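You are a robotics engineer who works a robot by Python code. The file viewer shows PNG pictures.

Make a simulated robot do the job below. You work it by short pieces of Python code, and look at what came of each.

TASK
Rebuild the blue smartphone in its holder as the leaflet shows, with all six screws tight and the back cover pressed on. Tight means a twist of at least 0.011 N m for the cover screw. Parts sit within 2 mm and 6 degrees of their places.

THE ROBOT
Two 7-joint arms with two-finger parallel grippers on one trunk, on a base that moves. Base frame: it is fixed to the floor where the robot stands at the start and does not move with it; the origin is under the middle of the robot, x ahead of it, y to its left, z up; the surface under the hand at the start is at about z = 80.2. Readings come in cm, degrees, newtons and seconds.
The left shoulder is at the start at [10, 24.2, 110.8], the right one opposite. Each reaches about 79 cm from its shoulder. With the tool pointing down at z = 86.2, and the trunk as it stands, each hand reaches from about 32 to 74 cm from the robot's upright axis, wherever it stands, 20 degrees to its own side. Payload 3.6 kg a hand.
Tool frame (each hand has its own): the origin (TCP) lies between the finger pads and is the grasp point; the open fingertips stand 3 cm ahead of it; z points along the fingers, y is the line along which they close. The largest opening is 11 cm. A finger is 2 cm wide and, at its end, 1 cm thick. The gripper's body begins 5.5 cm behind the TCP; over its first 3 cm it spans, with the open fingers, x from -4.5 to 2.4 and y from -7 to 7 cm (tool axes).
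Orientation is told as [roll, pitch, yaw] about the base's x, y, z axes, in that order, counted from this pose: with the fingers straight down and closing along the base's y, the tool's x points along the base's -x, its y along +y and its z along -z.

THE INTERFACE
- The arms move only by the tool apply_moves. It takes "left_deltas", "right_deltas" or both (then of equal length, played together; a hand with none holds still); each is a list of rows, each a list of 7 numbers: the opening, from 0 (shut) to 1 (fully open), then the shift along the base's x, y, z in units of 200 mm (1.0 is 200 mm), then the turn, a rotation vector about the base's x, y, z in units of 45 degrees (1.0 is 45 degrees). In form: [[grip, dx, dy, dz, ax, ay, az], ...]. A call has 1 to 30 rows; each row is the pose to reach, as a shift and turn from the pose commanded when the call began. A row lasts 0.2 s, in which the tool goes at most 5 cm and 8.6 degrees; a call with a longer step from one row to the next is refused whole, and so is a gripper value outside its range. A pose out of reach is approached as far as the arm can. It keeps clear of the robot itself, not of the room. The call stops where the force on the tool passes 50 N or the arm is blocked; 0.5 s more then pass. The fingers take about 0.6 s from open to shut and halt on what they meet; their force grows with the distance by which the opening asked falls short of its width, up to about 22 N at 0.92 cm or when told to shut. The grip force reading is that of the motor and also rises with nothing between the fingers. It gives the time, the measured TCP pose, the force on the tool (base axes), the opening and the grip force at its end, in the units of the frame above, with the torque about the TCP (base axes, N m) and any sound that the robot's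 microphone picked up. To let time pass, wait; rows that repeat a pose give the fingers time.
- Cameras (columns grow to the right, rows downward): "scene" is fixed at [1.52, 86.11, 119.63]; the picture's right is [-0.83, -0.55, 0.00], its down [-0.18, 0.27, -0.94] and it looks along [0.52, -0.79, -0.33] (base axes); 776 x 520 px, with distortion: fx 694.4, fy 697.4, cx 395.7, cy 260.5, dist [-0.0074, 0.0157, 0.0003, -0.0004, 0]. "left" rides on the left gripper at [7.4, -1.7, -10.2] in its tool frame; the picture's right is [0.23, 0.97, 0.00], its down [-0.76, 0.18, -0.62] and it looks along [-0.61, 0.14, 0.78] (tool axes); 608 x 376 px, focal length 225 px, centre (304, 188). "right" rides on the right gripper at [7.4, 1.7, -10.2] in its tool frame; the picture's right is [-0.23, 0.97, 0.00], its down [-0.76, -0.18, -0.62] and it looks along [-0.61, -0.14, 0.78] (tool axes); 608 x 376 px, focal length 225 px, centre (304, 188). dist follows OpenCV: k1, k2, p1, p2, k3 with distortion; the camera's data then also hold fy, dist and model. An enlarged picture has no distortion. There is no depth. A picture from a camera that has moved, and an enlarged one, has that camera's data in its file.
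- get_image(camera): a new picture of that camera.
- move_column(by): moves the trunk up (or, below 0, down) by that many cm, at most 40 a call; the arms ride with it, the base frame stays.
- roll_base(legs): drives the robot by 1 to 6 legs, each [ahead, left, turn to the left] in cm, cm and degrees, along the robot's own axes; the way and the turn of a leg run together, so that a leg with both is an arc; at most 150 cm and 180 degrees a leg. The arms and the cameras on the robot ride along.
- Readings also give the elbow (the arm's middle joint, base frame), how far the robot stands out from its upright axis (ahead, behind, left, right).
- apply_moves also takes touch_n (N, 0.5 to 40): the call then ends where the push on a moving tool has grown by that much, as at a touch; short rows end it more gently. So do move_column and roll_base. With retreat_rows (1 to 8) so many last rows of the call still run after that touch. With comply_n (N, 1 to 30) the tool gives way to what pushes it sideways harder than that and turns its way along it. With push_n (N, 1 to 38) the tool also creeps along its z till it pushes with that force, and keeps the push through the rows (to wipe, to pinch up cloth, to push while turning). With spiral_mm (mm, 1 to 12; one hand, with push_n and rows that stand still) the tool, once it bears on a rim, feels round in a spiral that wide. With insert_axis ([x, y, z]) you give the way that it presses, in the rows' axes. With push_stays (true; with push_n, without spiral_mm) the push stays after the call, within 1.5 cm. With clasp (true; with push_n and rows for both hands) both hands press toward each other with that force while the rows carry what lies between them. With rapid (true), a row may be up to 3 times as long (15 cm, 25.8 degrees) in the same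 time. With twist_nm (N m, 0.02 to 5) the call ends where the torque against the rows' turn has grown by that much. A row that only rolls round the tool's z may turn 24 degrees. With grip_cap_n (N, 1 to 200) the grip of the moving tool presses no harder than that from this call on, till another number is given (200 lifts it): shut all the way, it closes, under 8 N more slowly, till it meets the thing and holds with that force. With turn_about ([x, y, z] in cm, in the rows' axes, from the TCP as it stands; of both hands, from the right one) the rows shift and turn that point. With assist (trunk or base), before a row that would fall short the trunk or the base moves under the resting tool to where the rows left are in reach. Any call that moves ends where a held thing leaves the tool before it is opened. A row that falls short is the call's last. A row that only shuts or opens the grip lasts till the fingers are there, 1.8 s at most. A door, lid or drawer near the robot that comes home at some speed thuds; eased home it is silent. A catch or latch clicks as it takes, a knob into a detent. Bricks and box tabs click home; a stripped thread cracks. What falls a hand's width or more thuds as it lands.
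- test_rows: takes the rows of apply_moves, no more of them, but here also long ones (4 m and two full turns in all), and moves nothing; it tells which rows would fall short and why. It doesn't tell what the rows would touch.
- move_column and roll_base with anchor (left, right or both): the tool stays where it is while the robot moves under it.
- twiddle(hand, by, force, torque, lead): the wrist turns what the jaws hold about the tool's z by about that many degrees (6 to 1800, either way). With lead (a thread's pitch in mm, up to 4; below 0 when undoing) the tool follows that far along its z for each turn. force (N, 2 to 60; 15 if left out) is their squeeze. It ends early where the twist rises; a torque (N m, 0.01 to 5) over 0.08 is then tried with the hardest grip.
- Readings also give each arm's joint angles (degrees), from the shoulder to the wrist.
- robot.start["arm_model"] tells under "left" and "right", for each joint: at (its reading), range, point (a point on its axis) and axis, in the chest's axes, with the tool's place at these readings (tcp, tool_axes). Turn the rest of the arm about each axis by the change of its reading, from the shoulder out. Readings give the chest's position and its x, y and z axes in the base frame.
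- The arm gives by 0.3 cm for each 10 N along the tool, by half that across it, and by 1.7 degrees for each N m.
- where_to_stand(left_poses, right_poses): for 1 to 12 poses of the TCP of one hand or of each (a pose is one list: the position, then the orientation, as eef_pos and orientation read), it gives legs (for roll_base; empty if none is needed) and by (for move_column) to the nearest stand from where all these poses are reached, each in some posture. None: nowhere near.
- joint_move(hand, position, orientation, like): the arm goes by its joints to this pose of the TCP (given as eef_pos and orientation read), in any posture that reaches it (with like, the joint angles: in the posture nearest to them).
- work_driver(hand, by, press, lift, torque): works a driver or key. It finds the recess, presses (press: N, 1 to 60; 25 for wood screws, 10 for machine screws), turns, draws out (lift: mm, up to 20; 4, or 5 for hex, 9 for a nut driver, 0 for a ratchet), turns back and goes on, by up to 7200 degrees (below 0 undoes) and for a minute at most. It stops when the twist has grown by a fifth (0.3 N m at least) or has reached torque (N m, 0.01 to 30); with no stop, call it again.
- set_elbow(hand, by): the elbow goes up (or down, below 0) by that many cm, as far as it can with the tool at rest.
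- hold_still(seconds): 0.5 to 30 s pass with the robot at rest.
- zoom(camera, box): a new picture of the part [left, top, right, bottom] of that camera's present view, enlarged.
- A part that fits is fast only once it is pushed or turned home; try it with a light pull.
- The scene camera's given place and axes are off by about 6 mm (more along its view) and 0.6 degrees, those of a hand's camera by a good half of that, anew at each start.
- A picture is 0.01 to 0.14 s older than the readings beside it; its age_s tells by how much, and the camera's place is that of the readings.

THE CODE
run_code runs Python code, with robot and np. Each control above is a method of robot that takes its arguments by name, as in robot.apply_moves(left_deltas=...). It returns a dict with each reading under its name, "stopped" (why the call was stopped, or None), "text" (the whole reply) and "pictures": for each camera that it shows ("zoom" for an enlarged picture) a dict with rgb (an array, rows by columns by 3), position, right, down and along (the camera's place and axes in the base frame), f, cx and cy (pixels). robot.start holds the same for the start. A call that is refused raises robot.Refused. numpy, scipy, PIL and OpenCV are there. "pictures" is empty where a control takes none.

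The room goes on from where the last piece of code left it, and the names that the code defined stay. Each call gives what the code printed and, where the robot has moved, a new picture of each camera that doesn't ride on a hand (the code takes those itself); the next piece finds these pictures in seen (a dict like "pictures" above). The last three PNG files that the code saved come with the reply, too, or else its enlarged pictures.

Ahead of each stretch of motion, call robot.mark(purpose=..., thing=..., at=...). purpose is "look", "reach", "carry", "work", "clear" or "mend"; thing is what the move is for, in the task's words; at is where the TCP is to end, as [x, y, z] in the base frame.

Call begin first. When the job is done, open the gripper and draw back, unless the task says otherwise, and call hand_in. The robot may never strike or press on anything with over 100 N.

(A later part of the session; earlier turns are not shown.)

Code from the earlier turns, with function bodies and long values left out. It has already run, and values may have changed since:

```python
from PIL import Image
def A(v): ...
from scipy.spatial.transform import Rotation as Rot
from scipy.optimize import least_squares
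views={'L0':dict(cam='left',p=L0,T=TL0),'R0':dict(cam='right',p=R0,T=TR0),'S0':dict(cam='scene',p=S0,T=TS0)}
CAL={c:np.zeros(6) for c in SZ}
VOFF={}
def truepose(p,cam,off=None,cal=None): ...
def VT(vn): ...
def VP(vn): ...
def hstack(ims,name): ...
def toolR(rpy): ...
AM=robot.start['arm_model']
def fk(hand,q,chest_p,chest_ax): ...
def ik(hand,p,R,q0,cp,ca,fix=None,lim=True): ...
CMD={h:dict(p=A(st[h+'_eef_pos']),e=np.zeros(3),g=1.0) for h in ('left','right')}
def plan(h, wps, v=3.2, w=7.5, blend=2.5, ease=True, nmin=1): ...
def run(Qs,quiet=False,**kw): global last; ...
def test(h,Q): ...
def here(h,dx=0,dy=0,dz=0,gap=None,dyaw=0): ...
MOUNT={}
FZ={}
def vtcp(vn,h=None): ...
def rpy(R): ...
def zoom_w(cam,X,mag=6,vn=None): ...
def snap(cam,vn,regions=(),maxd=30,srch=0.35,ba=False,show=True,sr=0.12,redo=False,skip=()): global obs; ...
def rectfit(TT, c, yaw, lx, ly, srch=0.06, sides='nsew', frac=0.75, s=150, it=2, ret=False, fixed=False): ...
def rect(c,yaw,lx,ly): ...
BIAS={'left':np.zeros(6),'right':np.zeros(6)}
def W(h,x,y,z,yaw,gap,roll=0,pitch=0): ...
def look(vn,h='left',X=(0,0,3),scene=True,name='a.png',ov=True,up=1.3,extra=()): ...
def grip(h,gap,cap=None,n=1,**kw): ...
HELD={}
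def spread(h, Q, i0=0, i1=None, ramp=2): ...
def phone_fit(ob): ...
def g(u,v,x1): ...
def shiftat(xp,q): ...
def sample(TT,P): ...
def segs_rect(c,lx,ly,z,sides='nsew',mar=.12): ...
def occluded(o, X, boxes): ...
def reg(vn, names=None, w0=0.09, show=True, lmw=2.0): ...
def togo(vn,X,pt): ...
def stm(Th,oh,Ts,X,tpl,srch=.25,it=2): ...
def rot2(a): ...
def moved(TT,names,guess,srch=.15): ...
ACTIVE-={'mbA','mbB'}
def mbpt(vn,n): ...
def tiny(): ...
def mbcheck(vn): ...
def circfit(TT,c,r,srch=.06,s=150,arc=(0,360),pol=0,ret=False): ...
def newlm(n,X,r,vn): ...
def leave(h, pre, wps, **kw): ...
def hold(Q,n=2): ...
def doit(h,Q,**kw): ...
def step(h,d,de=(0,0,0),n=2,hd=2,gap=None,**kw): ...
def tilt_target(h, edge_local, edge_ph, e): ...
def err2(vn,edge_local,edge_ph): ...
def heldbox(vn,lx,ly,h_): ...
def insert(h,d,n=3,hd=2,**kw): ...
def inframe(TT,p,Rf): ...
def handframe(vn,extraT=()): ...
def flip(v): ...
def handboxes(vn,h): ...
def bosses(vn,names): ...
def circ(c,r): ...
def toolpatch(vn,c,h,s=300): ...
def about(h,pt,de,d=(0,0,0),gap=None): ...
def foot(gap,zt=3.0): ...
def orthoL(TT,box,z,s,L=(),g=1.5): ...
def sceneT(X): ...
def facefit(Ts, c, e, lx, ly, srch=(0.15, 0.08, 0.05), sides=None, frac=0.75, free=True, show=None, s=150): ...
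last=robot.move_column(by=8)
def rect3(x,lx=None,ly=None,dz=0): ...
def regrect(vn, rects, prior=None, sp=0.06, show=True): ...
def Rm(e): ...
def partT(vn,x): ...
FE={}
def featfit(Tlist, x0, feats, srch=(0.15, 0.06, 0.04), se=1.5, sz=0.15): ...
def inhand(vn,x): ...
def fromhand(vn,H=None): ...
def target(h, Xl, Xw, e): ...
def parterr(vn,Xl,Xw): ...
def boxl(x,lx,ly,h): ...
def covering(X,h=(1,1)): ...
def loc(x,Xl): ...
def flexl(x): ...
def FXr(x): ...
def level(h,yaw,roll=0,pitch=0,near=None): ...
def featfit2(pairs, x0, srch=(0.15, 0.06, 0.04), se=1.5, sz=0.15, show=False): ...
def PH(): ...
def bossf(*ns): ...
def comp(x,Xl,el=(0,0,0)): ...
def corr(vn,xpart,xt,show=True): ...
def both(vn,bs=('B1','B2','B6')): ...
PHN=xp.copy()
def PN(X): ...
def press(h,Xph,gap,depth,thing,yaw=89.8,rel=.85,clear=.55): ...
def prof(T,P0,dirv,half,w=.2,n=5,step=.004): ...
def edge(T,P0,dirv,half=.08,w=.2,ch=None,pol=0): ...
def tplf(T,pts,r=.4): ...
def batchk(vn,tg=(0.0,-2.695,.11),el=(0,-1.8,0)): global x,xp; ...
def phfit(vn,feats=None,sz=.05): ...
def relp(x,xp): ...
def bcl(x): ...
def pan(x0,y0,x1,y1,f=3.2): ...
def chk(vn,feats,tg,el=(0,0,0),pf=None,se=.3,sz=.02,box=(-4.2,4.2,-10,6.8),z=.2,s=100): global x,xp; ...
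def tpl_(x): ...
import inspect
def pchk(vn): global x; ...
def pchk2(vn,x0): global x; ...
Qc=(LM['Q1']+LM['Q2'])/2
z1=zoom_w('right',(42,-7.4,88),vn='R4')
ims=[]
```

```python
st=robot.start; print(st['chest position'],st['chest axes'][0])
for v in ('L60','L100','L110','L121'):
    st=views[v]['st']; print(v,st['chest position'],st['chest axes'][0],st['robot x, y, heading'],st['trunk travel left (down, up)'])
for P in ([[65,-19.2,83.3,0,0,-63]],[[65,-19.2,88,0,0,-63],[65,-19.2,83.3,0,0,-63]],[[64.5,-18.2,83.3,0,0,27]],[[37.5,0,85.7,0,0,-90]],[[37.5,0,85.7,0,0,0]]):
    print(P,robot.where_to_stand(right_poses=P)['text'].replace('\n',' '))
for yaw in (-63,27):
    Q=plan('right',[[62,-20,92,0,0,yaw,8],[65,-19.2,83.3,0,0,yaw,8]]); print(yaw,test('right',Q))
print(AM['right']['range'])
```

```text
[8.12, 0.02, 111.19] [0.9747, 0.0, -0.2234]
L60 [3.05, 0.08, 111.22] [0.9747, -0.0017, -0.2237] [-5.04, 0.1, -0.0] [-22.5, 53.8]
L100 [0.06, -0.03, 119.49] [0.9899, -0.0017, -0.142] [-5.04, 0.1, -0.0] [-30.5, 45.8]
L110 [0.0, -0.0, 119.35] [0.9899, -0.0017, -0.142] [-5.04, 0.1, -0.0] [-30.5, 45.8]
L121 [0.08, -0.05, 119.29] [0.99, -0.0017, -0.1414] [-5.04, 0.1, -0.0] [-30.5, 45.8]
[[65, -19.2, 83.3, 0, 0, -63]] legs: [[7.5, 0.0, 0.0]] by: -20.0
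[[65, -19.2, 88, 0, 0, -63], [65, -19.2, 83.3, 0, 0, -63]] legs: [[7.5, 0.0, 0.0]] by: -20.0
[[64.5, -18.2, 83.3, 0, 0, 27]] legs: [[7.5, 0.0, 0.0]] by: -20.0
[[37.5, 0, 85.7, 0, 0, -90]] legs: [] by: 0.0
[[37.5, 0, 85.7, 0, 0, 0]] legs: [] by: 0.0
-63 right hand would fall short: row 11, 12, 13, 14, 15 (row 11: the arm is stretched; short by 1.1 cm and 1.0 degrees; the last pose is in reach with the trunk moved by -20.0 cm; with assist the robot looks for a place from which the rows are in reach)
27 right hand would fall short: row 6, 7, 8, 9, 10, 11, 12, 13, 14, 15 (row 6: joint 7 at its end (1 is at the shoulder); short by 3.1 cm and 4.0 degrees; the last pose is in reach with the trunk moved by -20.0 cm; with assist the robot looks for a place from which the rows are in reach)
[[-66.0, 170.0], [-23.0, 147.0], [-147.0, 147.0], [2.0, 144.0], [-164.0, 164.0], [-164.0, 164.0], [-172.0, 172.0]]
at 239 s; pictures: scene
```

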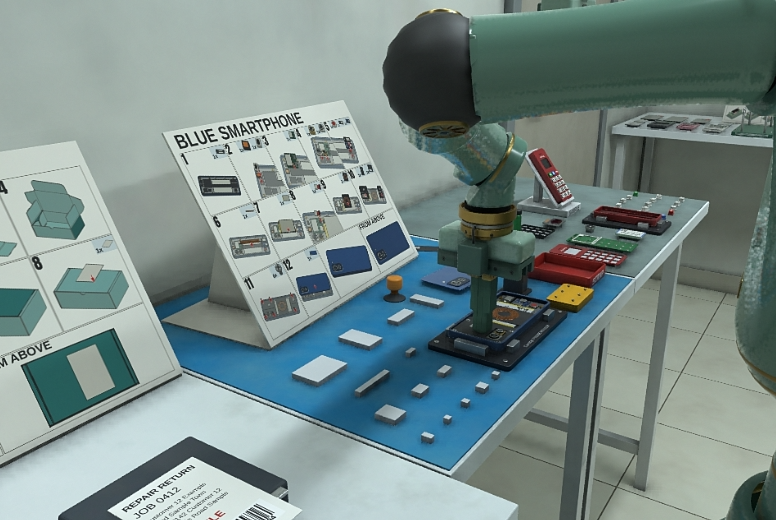

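```python
def chest(dz):
    # relative to present trunk height
    pit=np.interp(-dz,[0,8,20],[8.16,12.92,19.0]); cx=np.interp(-dz,[0,8,20],[0.03,3.05,6.8]); R=Rot.from_euler('y',pit,degrees=True).as_matrix()
    return A([cx,0,119.4+dz*1.025]),R.T
q0=A(last['right_joint angles'])
for dz in (0,-8,-12,-16,-20):
    cp,ca=chest(dz); q=q0
    for P,e in (((65,-19.2,88),(0,0,-63)),((65,-19.2,83.2),(0,0,-63)),((52,-12,100),(0,0,-75)),((37.5,0,85.7),(0,0,-90))):
        q,er=ik('right',A(P),toolR(e),q,cp,ca); print(dz,P,np.round(q),round(er,2),np.round(fk('right',q,cp,ca)[2][3]))
```

```text
0 (65, -19.2, 88) [  88.    1. -102.   11. -106.   88. -133.] 3.51 [ 33. -22. 113.]
0 (65, -19.2, 83.2) [  84.    1. -103.   11. -103.   82. -130.] 4.45 [ 32. -22. 111.]
0 (52, -12, 100) [ 106.   21. -103.   74. -110.   99.  -84.] 0.0 [ 32. -33. 122.]
0 (37.5, 0, 85.7) [  85.   11. -101.   94. -131.   92.  -33.] 0.0 [ 32. -28. 112.]
-8 (65, -19.2, 88) [ 101.    1. -106.   11. -106.  102. -138.] 0.09 [ 36. -22. 109.]
-8 (65, -19.2, 83.2) [  96.    0. -106.   11. -104.   96. -135.] 0.51 [ 36. -22. 106.]
-8 (52, -12, 100) [ 119.   24.  -99.   81. -110.  109.  -84.] 0.0 [ 34. -34. 118.]
-8 (37.5, 0, 85.7) [  97.   14.  -95.  105. -129.  103.  -30.] 0.0 [ 36. -29. 107.]
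-12 (65, -19.2, 88) [ 110.   11. -105.   34. -108.  104. -127.] 0.0 [ 37. -27. 108.]
-12 (65, -19.2, 83.2) [ 105.   10. -104.   33. -108.   98. -125.] 0.0 [ 37. -27. 106.]
-12 (52, -12, 100) [ 125.   25.  -98.   82. -110.  114.  -86.] 0.0 [ 34. -35. 116.]
-12 (37.5, 0, 85.7) [ 103.   14.  -91.  109. -127.  108.  -29.] 0.0 [ 37. -29. 105.]
-16 (65, -19.2, 88) [ 117.   15. -105.   43. -109.  108. -125.] 0.0 [ 38. -30. 107.]
-16 (65, -19.2, 83.2) [ 112.   16. -104.   44. -109.  102. -121.] 0.0 [ 38. -30. 104.]
-16 (52, -12, 100) [ 132.   25.  -97.   82. -108.  119.  -88.] 0.0 [ 34. -35. 115.]
-16 (37.5, 0, 85.7) [ 109.   14.  -88.  111. -124.  112.  -29.] 0.0 [ 38. -29. 104.]
-20 (65, -19.2, 88) [ 123.   17. -105.   48. -109.  112. -125.] 0.0 [ 38. -31. 105.]
-20 (65, -19.2, 83.2) [ 119.   19. -104.   51. -110.  106. -120.] 0.0 [ 39. -31. 103.]
-20 (52, -12, 100) [ 139.   24.  -97.   80. -107.  124.  -91.] 0.0 [ 35. -34. 113.]
-20 (37.5, 0, 85.7) [ 115.   14.  -84.  113. -120.  116.  -29.] 0.0 [ 39. -29. 102.]
at 239 s; pictures: none, as the robot has not moved
```

```python
def intool(z,h,M=None):
    t,R=M or MOUNT[h]; q=dict(z); q.update(position=A(t),right=R[:,0],down=R[:,1],along=R[:,2]); return q
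def padimg(z,h,s,M=None,g=11.0,n=100):
    G=np.zeros((int(3.4*n),int(3*n),3)); G[...,0]=np.linspace(-1.5,1.5,G.shape[1])[None]; G[...,1]=s*g/2; G[...,2]=np.linspace(0,3.4,G.shape[0])[:,None]
    V,ok=sample([intool(z,h,M)],G); return (255*(V/255)**(1/1.8)).astype(np.uint8)
print(FZ['left',1].keys())
ims=[padimg(FZ[h,s],h,s) for h,s in (('left',1),('right',-1),('left',-1),('right',1))]
ims=[np.asarray(Image.fromarray(i).resize((450,510),Image.BICUBIC)).copy() for i in ims]
for i in ims: i[450,:]=[255,0,0]; i[:,75]=[255,0,0]; i[:,375]=[255,0,0]
hstack(ims,'a.png')
```

```text
dict_keys(['position', 'right', 'down', 'along', 'f', 'cx', 'cy', 'age_s', 'rgb'])
at 239 s; pictures: a.png
```

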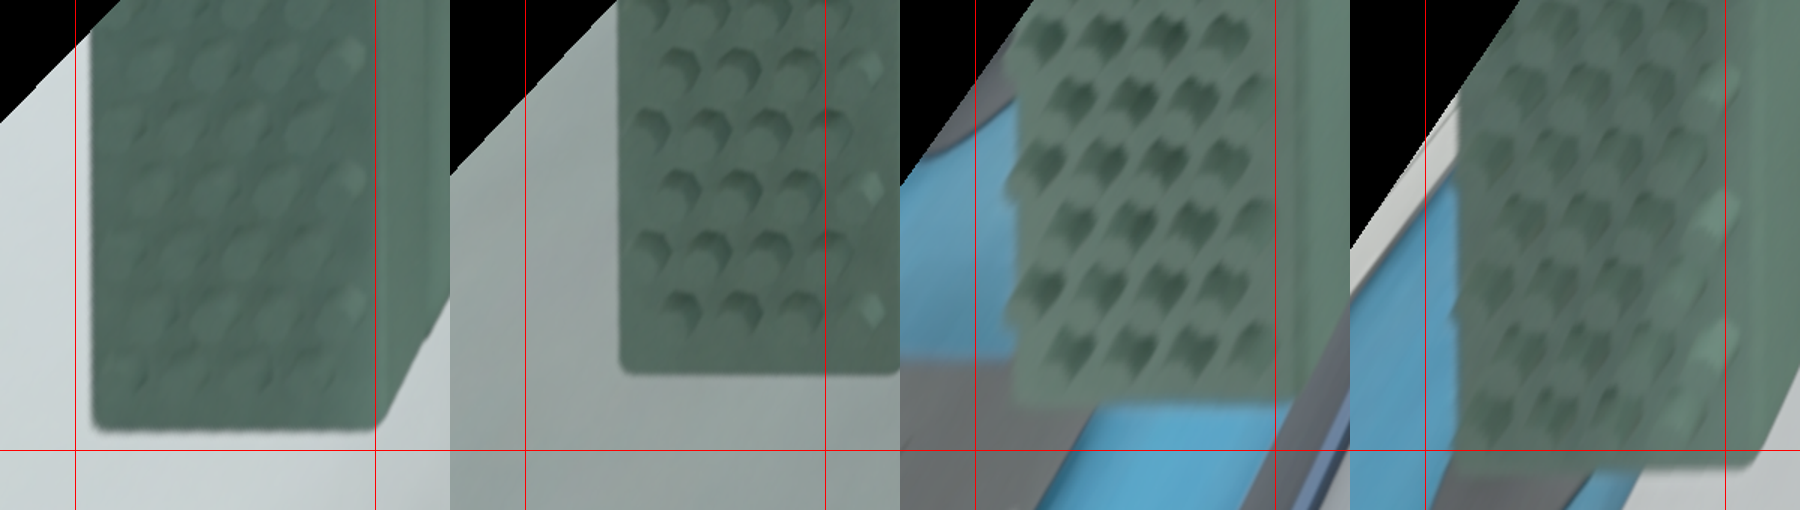

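```python
tl=MOUNT['left'][0]; tr=MOUNT['right'][0].copy()
def cor(t,P,d=.1): P=A(P); return t+(P-t)*((np.sign(P[1])*(5.5+d)-t[1])/(P[1]-t[1]))
Ca=cor(tl,(-.89,5.5,2.87)); Cb=cor(tl,(-.73,-5.5,2.70)); print(Ca,Cb)
da=A([-.37,-5.5,2.50])-tr; db=A([-.78,5.5,3.12])-tr; da/=np.linalg.norm(da); db/=np.linalg.norm(db)
so=least_squares(lambda t:np.r_[np.cross(Ca*[1,-1,1]-t,da),np.cross(Cb*[1,-1,1]-t,db)],tr); print(so.x,so.x-tr,so.fun)
M=[so.x,MOUNT['right'][1]]
ims=[padimg(FZ[h,s],h,s,M if h=='right' else None,g=11.2) for h,s in (('left',1),('right',-1),('left',-1),('right',1))]
ims=[np.asarray(Image.fromarray(i).resize((450,510),Image.BICUBIC)).copy() for i in ims]
for i in ims: i[450,:]=[255,0,0]; i[:,75]=[255,0,0]; i[:,375]=[255,0,0]
hstack(ims,'a.png'); print(CAL)
```

```text
[-1.00781795  5.6         3.0521755 ] [-0.96156366 -5.6         3.06016696]
[ 6.78367888  1.98178048 -9.61753137] [-0.34153017  0.16059998  0.13434002] [-0.00829903  0.03091099  0.01339403 -0.00422636 -0.03370989  0.00703878]
{'left': array([ 0.11642897, -0.01362168, -0.52378409, -0.0023432 ,  0.00064934,
       -0.00380654]), 'right': array([ 0.26852643,  0.06441428,  0.54710177, -0.00777646,  0.0019231 ,
        0.00095493]), 'scene': array([-0.8792317 , -0.39024323,  0.12282957,  0.00128874,  0.00556644,
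        0.00095069])}
at 239 s; pictures: a.png
```

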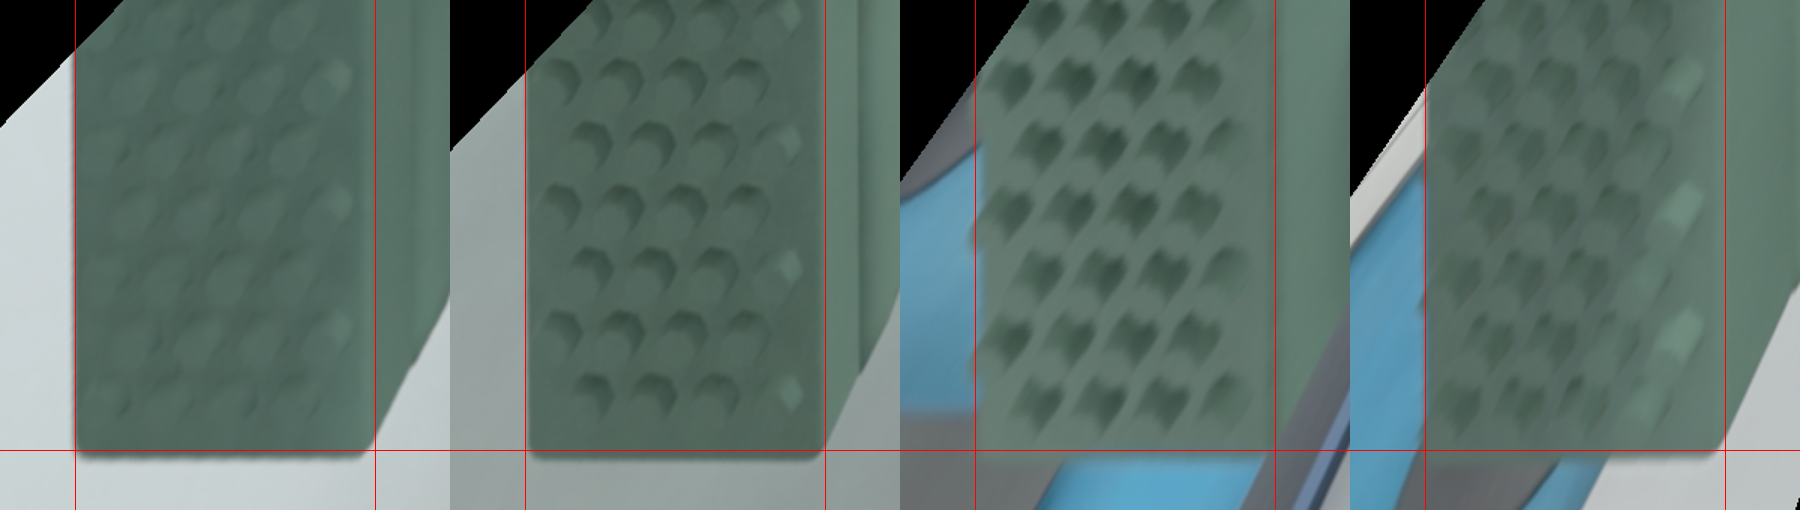

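```python
dT=so.x-tr; old={v:truepose(views[v]['p'],'right',VOFF.get(v))[0] for v in views if views[v]['cam']=='right' and v!='R4'}
CAL['right'][:3]+=MOUNT['right'][1].T@dT; MOUNT['right'][0]=so.x.copy()
for v in old: VOFF[v][:3]+=old[v]-truepose(views[v]['p'],'right',VOFF.get(v))[0]
ACTIVE.discard('mbA'); ACTIVE.discard('mbB')
print(vtcp('R4')[0],last['right_eef_pos'])
snap('right','R4',[((56,76,-30,-8),80.3)],maxd=60); print(VOFF['R4'])
xb=np.r_[Qc,0,0,26.73]
for v in ('R0','R1','R4'):
    T=partT(v,xb); print(v,[np.round(circfit(T,(s*3.1,0,0),.27,pol=-1,srch=.1)[0],3) for s in (1,-1)],np.round(rectfit(T,(0,0,0),0,7.01,2.8,srch=.15)[0],3))
hstack([orthoL(partT('R4',xb),(-4.2,4.2,-3,3),0,90),orthoL(partT('R0',xb),(-4.2,4.2,-3,3),0,90)],'a.png')
```

```text
[ 42.03050709 -21.01207569 112.87593226] [42.03, -21.07, 112.9]
R4 {'HS3': 0.05, 'Q1': 0.26, 'Q2': 0.14, 'flash': 0.05, 'lens1': 0.12, 'lens2': 0.09} tcp [ 41.837 -21.025 113.064] [ 0.02  0.12 -0.07] minus cmd [-0.163 -0.025  0.064]
[-1.86069707e-01 -1.02030366e-02  1.92905562e-01 -1.05455893e-04
  7.35821808e-04 -2.91731566e-04]
R0 [array([ 3.118, -0.012,  0.   ]), array([-3.087, -0.012,  0.   ])] [-1.000e-03  1.600e-02  1.900e-02  7.046e+00  2.960e+00]
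R1 [array([ 3.124, -0.01 ,  0.   ]), array([-3.086, -0.007,  0.   ])] [-6.000e-03  2.100e-02  0.000e+00  7.056e+00  2.963e+00]
R4 [array([3.101, 0.019, 0.   ]), array([-3.08 ,  0.007,  0.   ])] [-0.015  0.026  0.096  7.03   2.927]
at 239 s; pictures: a.png
```

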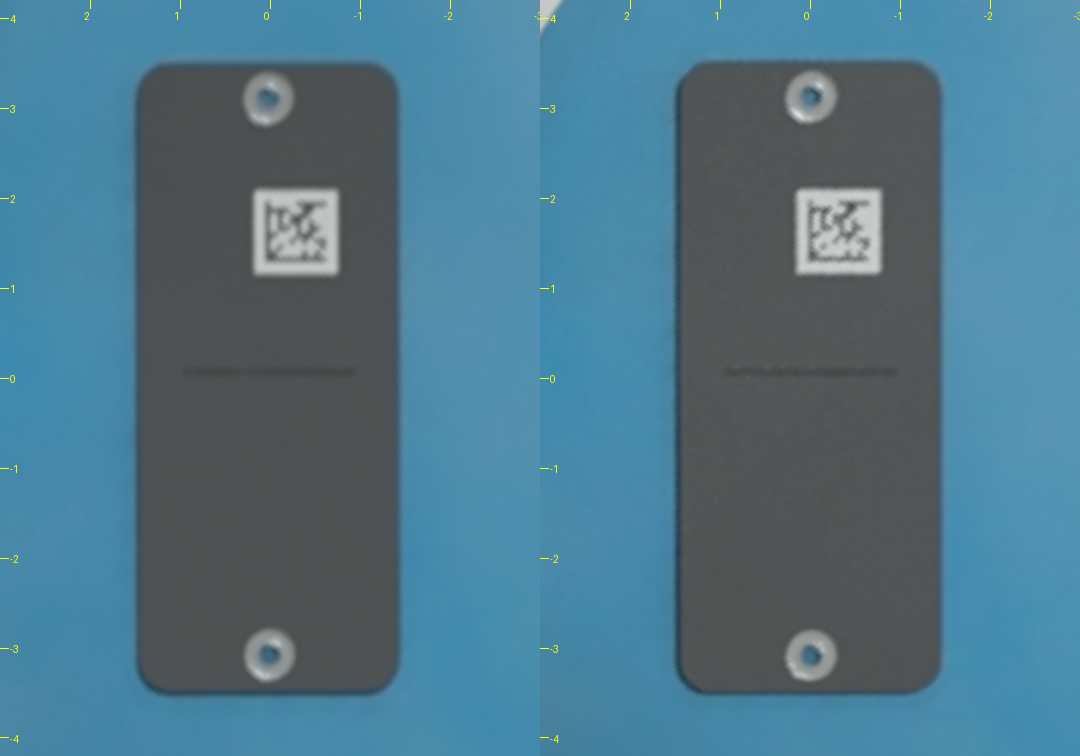

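```python
BIAS['right']=A([.15,0.0,-.1,0,0,0])
QL=leave('left',[(0,0,.5),(0,0,1.5)],[here('left',0,1,8,gap=3),W('left',41,33,112,89.9,6)])
QR=plan('right',[W('right',58,-21.5,106,-63.2,8.4)],nmin=len(QL))
print(len(QL),len(QR),test('left',QL),test('right',QR))
assert 'every row is in reach' in test('left',QL) and 'every row is in reach' in test('right',QR)
robot.mark(purpose='reach',thing='bottom plate',at=[64.95,-19.1,83.25])
run({'left':QL,'right':QR},grip_cap_n=200)
p0={h:A(last[h+'_eef_pos']) for h in CMD}
last=robot.move_column(by=-13)
for h in CMD: print(h,A(last[h+'_eef_pos'])-p0[h],last[h+'_orientation']); CMD[h]['p']=CMD[h]['p']+[0,0,-13]
print(last['text'])
```

```text
16 16 every row is in reach every row is in reach
t 243.3 stop=None | left p[41.05, 33.06, 112.08] o[0.3, 0.2, 90.0] F[0.7, 0.2, 0.7] gap 5.98 gf 0.0 | right p[58.12, -21.45, 105.65] o[-0.2, 0.3, -63.4] F[0.4, -0.3, 0.3] gap 8.41 gf 0.0 left joints allow a turn about the tool's z of: [80.0, -290.0] right joints allow a turn about the tool's z of: [310.0, -50.0]
left [  0.07  -0.08 -12.9 ] [0.1, 0.2, 90.0]
right [ -0.23   0.1  -12.62] [0.0, 0.1, -63.4]
time_s: 245.5
left_eef_pos: [41.12, 32.98, 99.18]
left_orientation: [0.1, 0.2, 90.0]
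left_force: [-0.2, -0.3, -0.2]
left_ft_torque: [0.01, -0.03, 0.05]
left_finger_gap: 5.98
left_grip_force: 0.0
left_joint angles: [131.2, 68.0, -94.9, 114.6, -119.5, 128.2, -87.7]
left_elbow: [20.42, 51.66, 111.08]
right_eef_pos: [57.89, -21.35, 93.03]
right_orientation: [0.0, 0.1, -63.4]
right_force: [0.0, 0.0, -0.3]
right_ft_torque: [-0.03, -0.01, -0.01]
right_finger_gap: 8.41
right_grip_force: 0.1
right_joint angles: [124.8, 30.6, -109.0, 73.7, -104.5, 103.4, -109.4]
right_elbow: [34.13, -37.56, 113.4]
trunk travel left (down, up): [-17.5, 58.8]
robot x, y, heading: [-5.05, 0.1, -0.0]
stands out: [69.2, 30.2, 58.8, 45.2]
chest position: [5.19, -0.12, 105.86]
chest axes: [[0.9588, -0.0017, -0.2842], [0.0017, 1.0, -0.0001], [0.2842, -0.0004, 0.9588]]
at 246 s; pictures: scene
```

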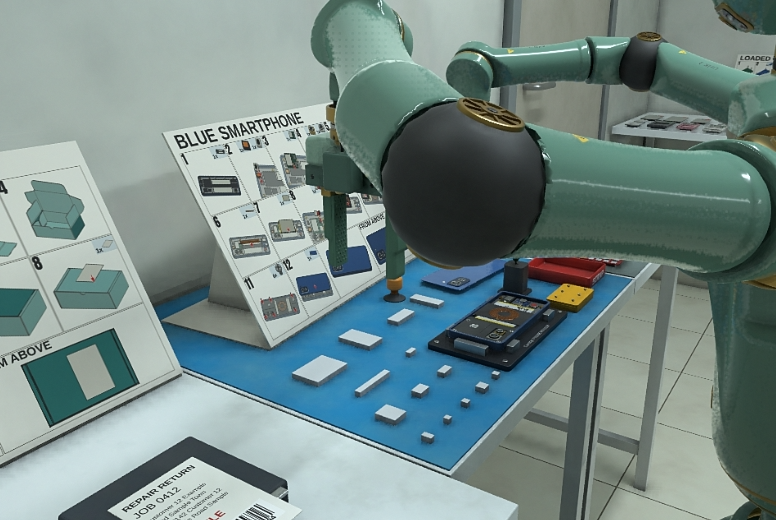

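```python
BPR=[((60,69,-23.5,-13),80.3)]
snap('right','R5',BPR)
FE['bp']=[('c',A([3.1,0,.01]),.27,-1),('c',A([-3.1,0,.01]),.27,-1),('r',A([1.62,-.31]),.93,.93,'nsew',.7),('r',A([0,0.]),7.01,2.9,'nsew',.7)]
T=partT('R5',xb); print([np.round(circfit(T,(s*3.1,0,0),.27,pol=-1,srch=.1)[0],3) for s in (1,-1)],np.round(rectfit(T,(0,0,0),0,7.01,2.9,srch=.15)[0],3),np.round(rectfit(T,(1.62,-.31,0),0,.93,.93,srch=.1)[0],3))
z=robot.get_image(camera='right')['pictures']['right']; Image.fromarray(z['rgb']).resize((1216,752),Image.BICUBIC).save('b.png')
G0=loc(xb,(0,-1.0,0)); print(G0)
Q=plan('right',[W('right',G0[0]-.6,G0[1]-.3,87,-63.27,8.4),W('right',G0[0],G0[1],80.2+3.03+.9,-63.27,8.4)]); print(test('right',Q))
```

```text
R5 {'Q1': 0.06, 'Q2': 0.08} tcp [ 57.928 -21.639  93.045] [-1.000e-01  6.000e-02 -6.325e+01] minus cmd [-0.222 -0.139  0.145]
[array([3.101, 0.005, 0.   ]), array([-3.087, -0.009,  0.   ])] [1.000e-03 1.000e-02 1.390e-01 7.010e+00 2.933e+00] [ 1.606 -0.3    0.077  0.914  0.914]
[ 64.95157773 -19.11588492  80.29537342]
every row is in reach
at 246 s; pictures: scene, b.png
```

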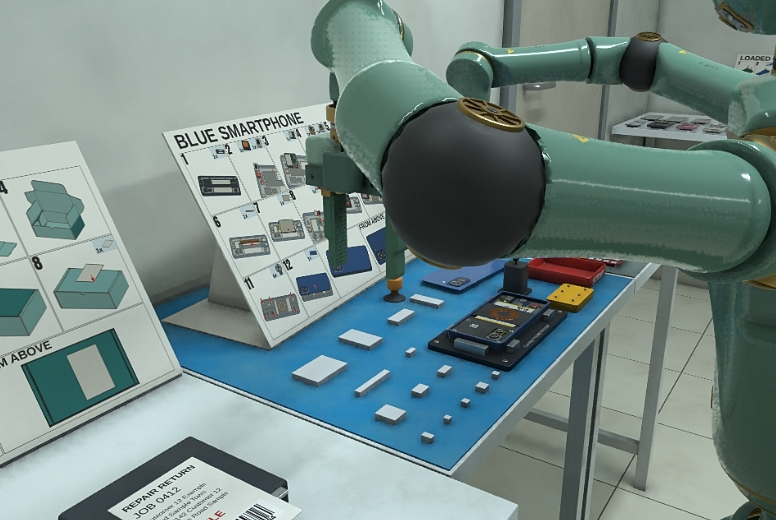

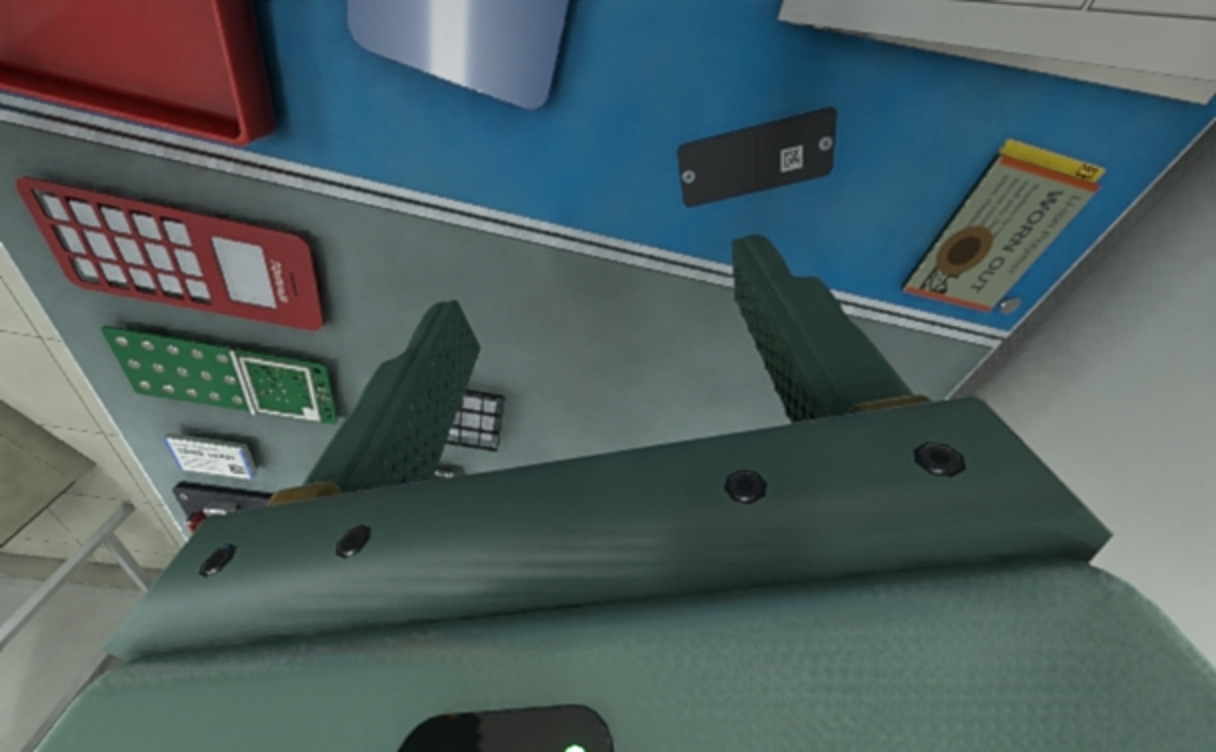

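```python
FE['bp'][2]=('r',A([1.606,-.305]),.914,.914,'nsew',.7); FE['bp'][3]=('r',A([0,0.]),7.01,2.92,'nsew',.7)
BIAS['right']=A([.1,0.1,-.1,0.05,0,0])
h='right'
Q=plan(h,[W(h,G0[0]-.6,G0[1]-.3,87,-63.2,8.0),W(h,G0[0],G0[1],80.2+3.03+.9,-63.2,7.9)]); doit(h,hold(Q,1),grip_cap_n=200)
snap('right','R6',BPR)
x,e=featfit2([(VT('R6'),FE['bp'])],xb,srch=(.1,.04),se=.2,sz=.1); print(x-xb,e); pt,R_=inhand('R6',x); print(np.round(pt,3),np.round(R_,4)); print(last['right_joint angles'],CMD[h])
look('R6','right',scene=False); hstack([orthoL(partT('R6',x),(-5.2,5.2,-4,4),0,80)],'c.png')
```

```text
t 247.4 stop=None | right p[64.97, -19.04, 83.85] o[-0.1, 0.1, -63.3] F[0.2, -0.6, 0.2] gap 7.89 gf 0.0 right joints allow a turn about the tool's z of: [300.0, -50.0]
R6 no landmarks
[ 0.02908958 -0.13211599 -0.13751479 -1.34397394 -0.06931628 -0.03130802] 0.0076
[ 0.899 -0.338  3.742] [[-0.0025  0.9998  0.0221]
 [ 1.      0.0026 -0.0032]
 [-0.0032  0.0221 -0.9998]]
[110.6, 13.3, -109.3, 40.9, -102.9, 97.4, -121.0] {'p': array([ 65.05157773, -19.01588492,  84.03      ]), 'e': array([ 5.00e-02,  0.00e+00, -6.32e+01]), 'g': 0.7181818181818183}
at 247 s; pictures: scene, a.png, c.png
```

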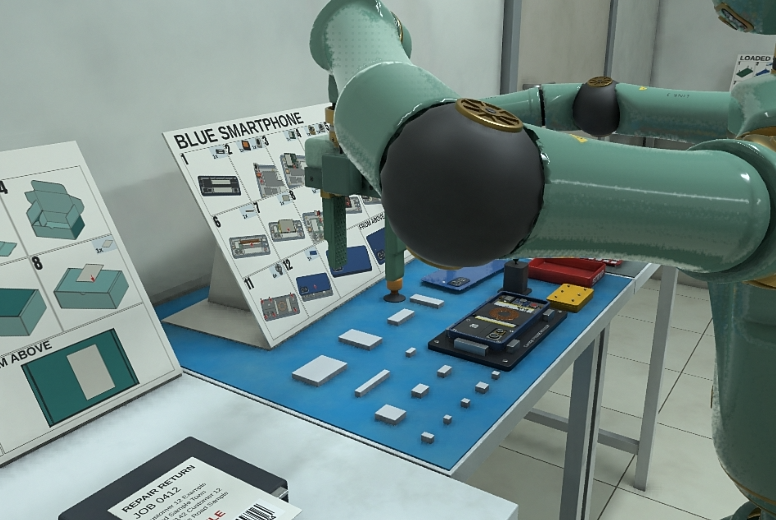

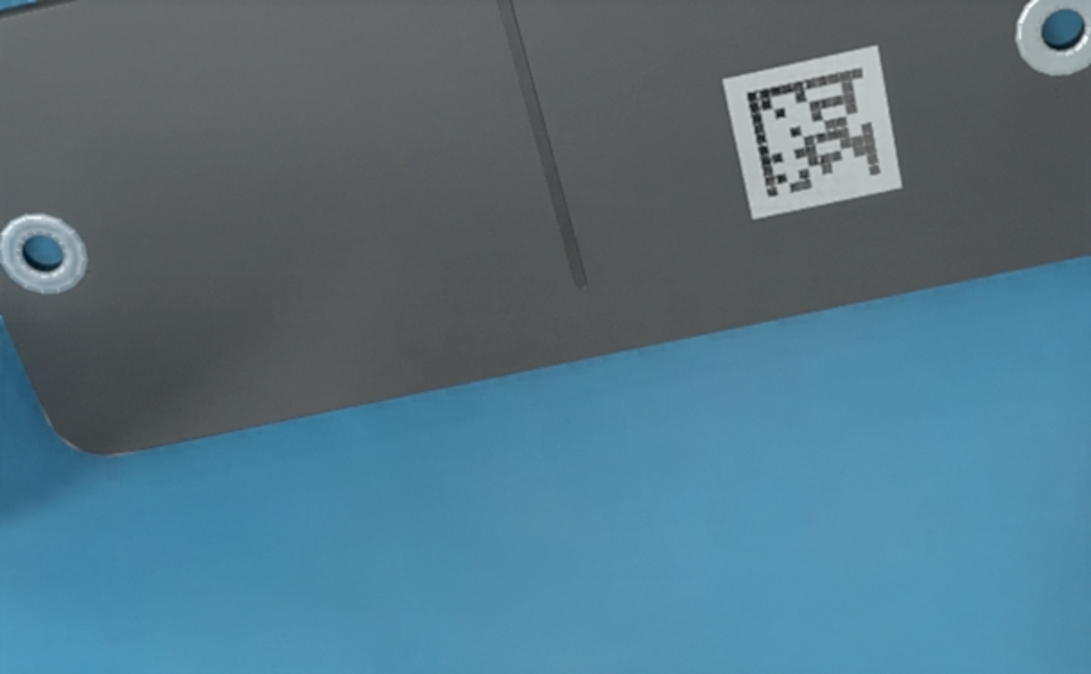

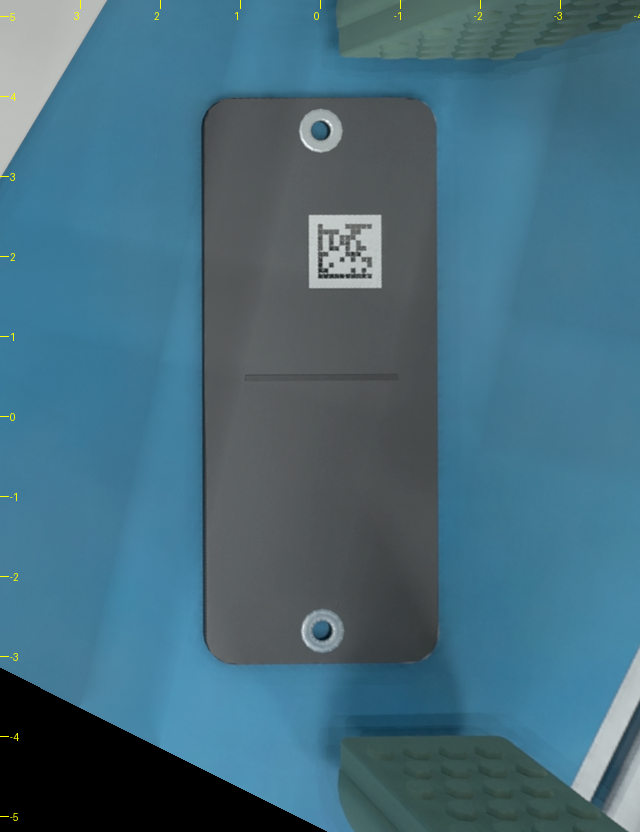

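```python
x0=comp(x,(.47,0,0)); x0[3:5]=0
x,e=featfit2([(VT('R6'),FE['bp'])],x0,srch=(.15,.06,.04),se=.3,sz=.2); print(x-xb,e); pt,R_=inhand('R6',x); print(np.round(pt,3),np.round(R_,4))
x2,e=featfit2([(VT('R6'),FE['bp'])],x,srch=(.06,.04),se=5,sz=.5); print(x2-xb,e); pt,R_=inhand('R6',x2); print(np.round(pt,3),np.round(R_,4))
print(vtcp('R6')[0],rpy(vtcp('R6')[1]))
hstack([orthoL(partT('R6',x),(-5.2,5.2,-4,4),0,80,L=[rect((0,0,0),0,7.01,2.92)])],'c.png')
```

```text
[ 0.41384609  0.11236387 -0.00651542 -0.16492611 -0.34312417  0.24625948] 0.0028
[0.943 0.116 3.61 ] [[ 0.0023  1.      0.0015]
 [ 1.     -0.0023 -0.008 ]
 [-0.008   0.0015 -1.    ]]
[ 0.40824726  0.11928072  0.00667924 -0.40623519 -0.67597405  0.36824748] 0.0028
[0.952 0.114 3.597] [[ 0.0044  1.      0.0057]
 [ 0.9999 -0.0044 -0.0139]
 [-0.0138  0.0058 -0.9999]]
[ 65.24255286 -18.99681028  83.90046864] [ -0.11615401  -0.07694269 -63.15733429]
at 247 s; pictures: c.png
```

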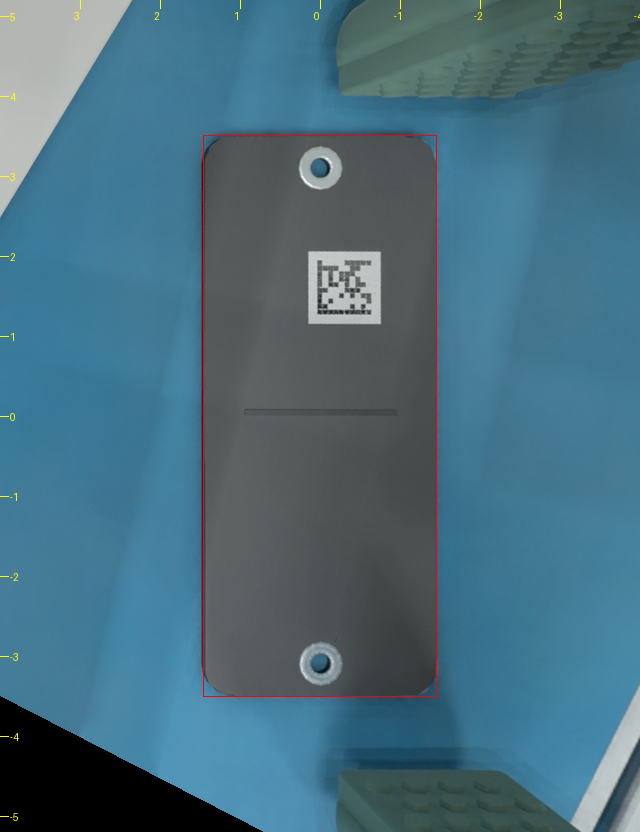

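```python
def bpfit(vn,x0,se=.3,sz=.2):
    global x
    x,e=featfit2([(VT(vn),FE['bp'])],x0,srch=(.15,.06,.04),se=se,sz=sz); pt,R_=inhand(vn,x); print(vn,'tcp',np.round(vtcp(vn)[0],3),'plate',np.round(x,3),e,'in tool',np.round(pt,3),np.round(Rot.from_matrix(R_@A([[0,1,0],[1,0,0],[0,0,-1.]])).as_rotvec(degrees=True),2)); return pt,R_
snap('right','R7',[((61,69,-22.5,-14),80.3)],skip=('Q1','Q2')); bpfit('R7',x)
print([np.round(t['position'],2) for t in views['R6']['T']][::3])
hstack([orthoL(partT('R7',x),(-5.2,5.2,-4,4),0,60,L=[rect((0,0,0),0,7.01,2.92)])],'c.png')
```

```text
R7 no landmarks
R7 tcp [ 65.243 -18.997  83.9  ] plate [ 64.913 -18.106  80.297  -0.257  -0.495  27.03 ] 0.0024 in tool [0.948 0.115 3.602] [-0.61 -0.18 -0.19]
[array([ 63.31, -11.48,  94.03]), array([ 63.31, -11.48,  94.03]), array([ 63.31, -11.48,  94.03])]
at 247 s; pictures: c.png
```

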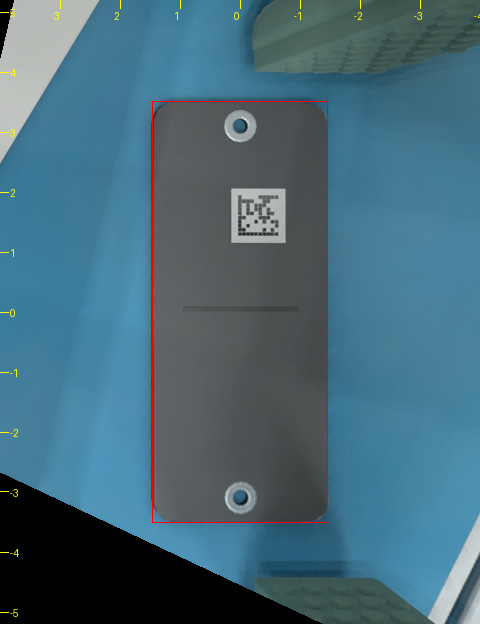

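```python
insert('right',(.18,.06,-.86),n=4,hd=3); print(last['right_ft_torque'])
snap('right','R8',[((61,69,-22.5,-14),80.3)],skip=('Q1','Q2')); bpfit('R8',x)
hstack([orthoL(partT('R8',x),(-5.2,5.2,-4,4),0,80,L=[rect((0,0,0),0,7.01,2.92)])],'c.png')
```

```text
t 249.0 stop=None | right p[65.26, -18.93, 83.17] o[0.0, 0.0, -63.4] F[-1.5, -0.3, 3.9] gap 7.87 gf 0.1 right joints allow a turn about the tool's z of: [300.0, -50.0]
mean [-0.02, -0.04, 3.13]
[0.01, -0.02, -0.07]
R8 no landmarks
R8 tcp [ 65.312 -19.016  83.259] plate [ 64.868 -18.157  80.337  -0.264  -0.554  27.077] 0.003 in tool [ 0.969 -0.011  2.922] [-0.51 -0.23 -0.25]
at 249 s; pictures: scene, c.png
```

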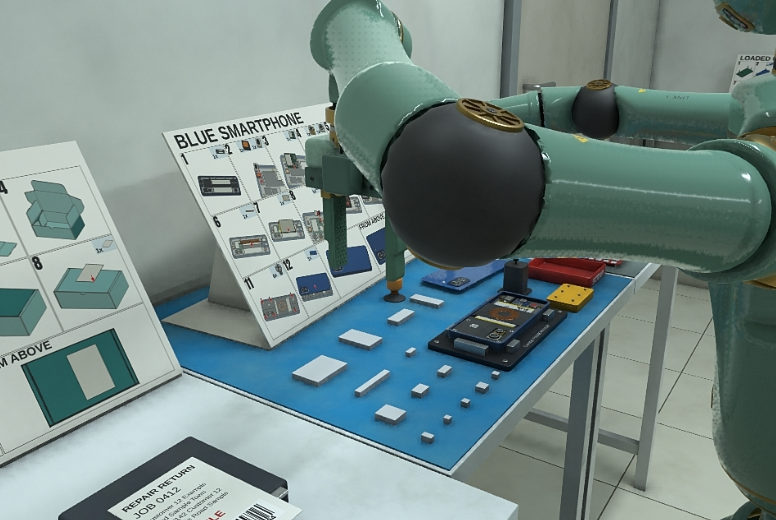

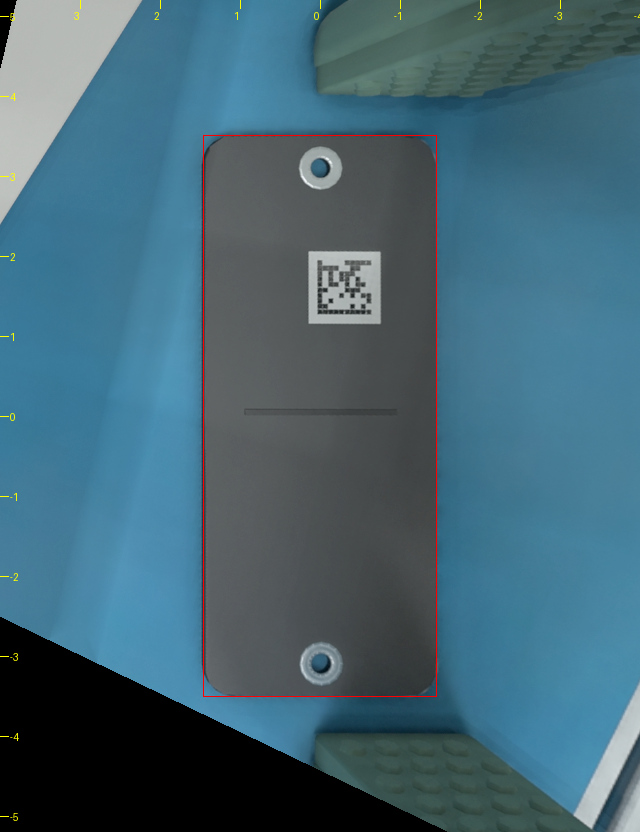

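```python
ACTIVE.discard('Q1'); ACTIVE.discard('Q2')
grip('right',0,cap=8,n=2)
snap('right','R9',[((61,69,-22.5,-14),80.3)]); pt,R_=bpfit('R9',x)
hstack([orthoL(partT('R9',x),(-5.2,5.2,-4,4),0,80,L=[rect((0,0,0),0,7.01,2.92)])],'c.png')
```

```text
t 250.4 stop=None | right p[65.27, -18.94, 83.17] o[0.0, 0.0, -63.4] F[-0.7, -0.1, 3.4] gap 6.99 gf 6.6 right joints allow a turn about the tool's z of: [300.0, -50.0]
R9 no landmarks
R9 tcp [ 65.327 -19.021  83.264] plate [ 64.891 -18.128  80.355  -0.208  -0.759  27.125] 0.0053 in tool [0.998 0.011 2.908] [-0.7  -0.14 -0.29]
at 250 s; pictures: scene, c.png
```

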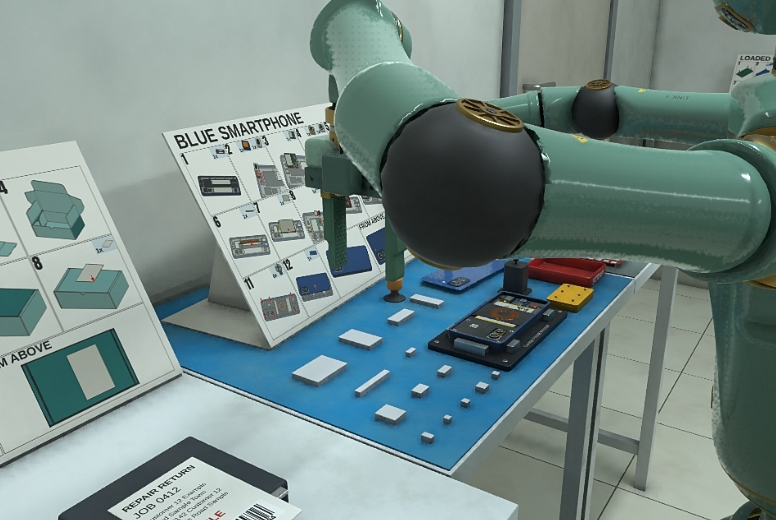

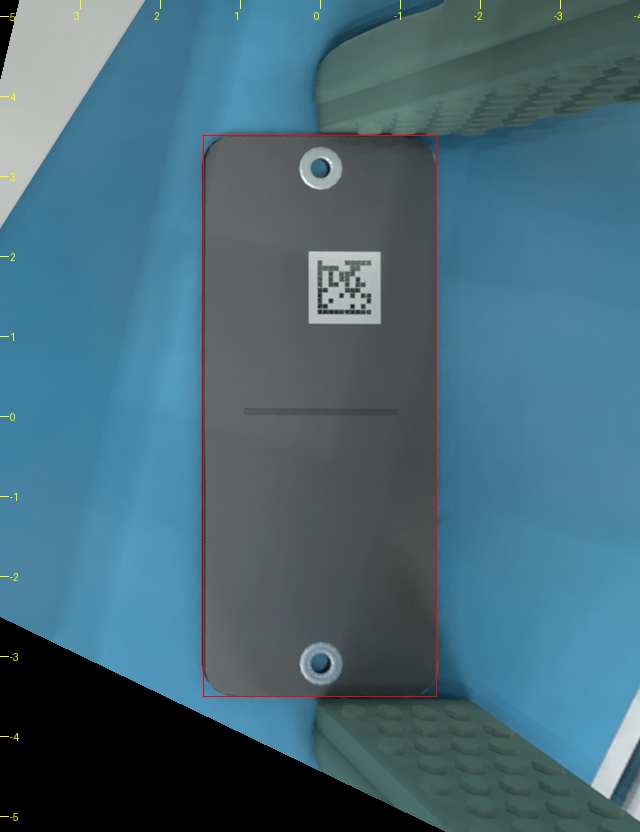

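```python
h='right'
HELD[h]=dict(pt=A([.99,.01,2.92]),R=A([[0,1,0],[1,0,0],[0,0,-1.]]),dyaw=0,box=(A([-1.5,-3.55,-.05]),A([1.5,3.55,.15])))
HELD[h]['R']=Rot.from_euler('z',-.25,degrees=True).as_matrix()@HELD[h]['R']
BIAS[h]=A([.1,.05,-.05,0,0,0])
e=level(h,PHN[5],roll=-8); print(e)
TB=(0,-7.88,.41)
tg=target(h,(0,0,0),PN(A(TB)+[0,0,1.1]),e); print(tg)
Q=leave(h,[(0,0,.25),(0,0,.8),(-.1,-.05,2.0)],[[63,-19.5,90,0,0,-64,0],[53,-12,99.5,0,0,-75,0],np.r_[tg[:2]+[1,0],99,e,0],tg])
Q=spread(h,Q,4,len(Q)-4)
for q in Q:
    P=q[:3]+A([[a,b,3.05] for a in (-1,2.5) for b in (-4.6,0,4.6)])@toolR(q[3:6]).T; d=np.linalg.norm(P[:,:2]-[42,-7.4],axis=1).min(); print(np.round(q[:6],1),round(d,1),round(P[:,2].min(),1))
print(test(h,Q))
```

```text
[ 3.51350928e-02 -7.99992335e+00 -9.04482036e+01]
[ 3.75811369e+01  1.81964338e-01  8.68953567e+01  3.51350928e-02
 -7.99992335e+00 -9.04482036e+01  0.00000000e+00]
[ 65.2 -19.   83.4   0.    0.  -63.2] 21.3 80.4
[ 65.2 -19.   84.    0.    0.  -63.2] 21.3 80.9
[ 65.1 -19.   85.2   0.    0.  -63.2] 21.2 82.1
[ 64.6 -19.1  86.3   0.    0.  -63.2] 20.9 83.2
[ 63.7 -19.3  88.4   0.   -0.3 -64.2] 20.2 85.4
[ 62.  -18.7  90.9   0.   -0.9 -66.3] 18.4 87.8
[ 60.1 -17.3  92.7   0.   -1.5 -68.4] 16.0 89.6
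[ 58.2 -15.9  94.5   0.   -2.2 -70.5] 13.6 91.4
[ 56.3 -14.5  96.4   0.   -2.8 -72.6] 11.1 93.2
[ 54.4 -13.   98.2   0.   -3.4 -74.7] 8.7 95.0
[ 52.2 -11.3  99.3   0.   -4.  -76.8] 5.9 96.1
[ 49.9  -9.4  99.4   0.   -4.6 -78.9] 3.1 96.1
[ 47.6  -7.5  99.3   0.   -5.2 -81. ] 1.6 96.0
[ 45.4  -5.5  99.2   0.   -5.8 -83.1] 1.1 95.9
[ 43.1  -3.6  99.2   0.   -6.5 -85.2] 2.7 95.8
[ 40.8  -1.7  99.1   0.   -7.1 -87.3] 4.5 95.7
[ 38.7  -0.   97.9   0.   -7.7 -89.4] 6.2 94.6
[ 38.3   0.2  95.    0.   -8.  -90.4] 6.2 91.6
[ 38.    0.2  92.    0.   -8.  -90.4] 6.2 88.7
[ 37.8   0.2  89.5   0.   -8.  -90.4] 6.1 86.1
[ 37.7   0.2  87.8   0.   -8.  -90.4] 6.1 84.4
[ 37.6   0.2  86.9   0.   -8.  -90.4] 6.1 83.5
every row is in reach
at 250 s; pictures: scene
```

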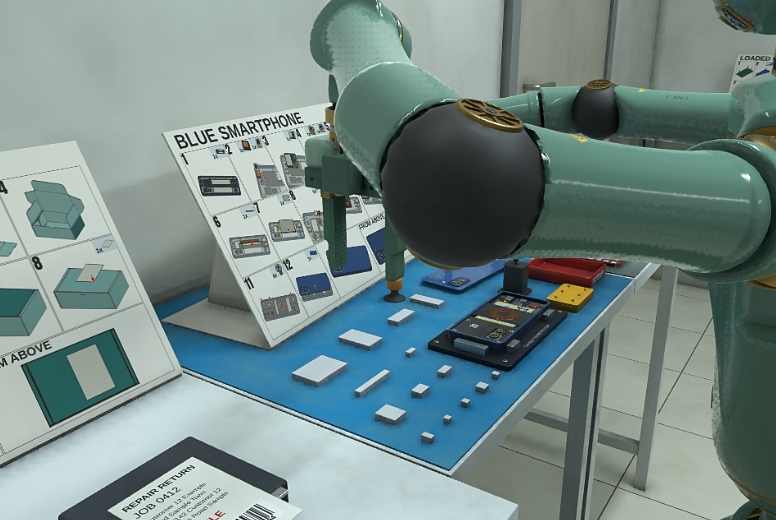

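```python
robot.mark(purpose='carry',thing='bottom plate',at=(tg[:3]-[0,0,1.1]).tolist())
doit(h,hold(Q,2))
PHB=[((31.5,43.5,-3.5,9.5),82.4)]
snap('right','R10',PHB); bpfit('R10',fromhand('R10')); print(np.round(relp(x,PHN),3))
hstack([orthoL(partT('R10',PHN),(-5.5,5.5,-11.5,0),.2,85)],'c.png')
```

```text
t 255.2 stop=None | right p[37.53, 0.45, 86.94] o[-0.1, -7.8, -90.7] F[-0.1, 0.0, -0.6] gap 6.99 gf 6.3 right joints allow a turn about the tool's z of: [230.0, -150.0]
R10 {'S1': 0.11, 'S2': 0.02, 'S3': 0.06, 'flash': 0.05, 'lens1': 0.03, 'lens2': 0.05} tcp [37.464  0.332 87.017] [ -0.14  -7.83 -90.63] minus cmd [-0.117  0.15   0.122]
R10 tcp [37.464  0.332 87.017] plate [ 3.7472e+01  9.0700e-01  8.3971e+01 -7.8930e+00 -8.3000e-02 -5.0200e-01] 0.003 in tool [0.985 0.009 2.94 ] [-0.24 -0.06 -0.12]
[-0.026 -7.679  1.565 -7.893 -0.083 -0.306]
at 255 s; pictures: scene, c.png
```

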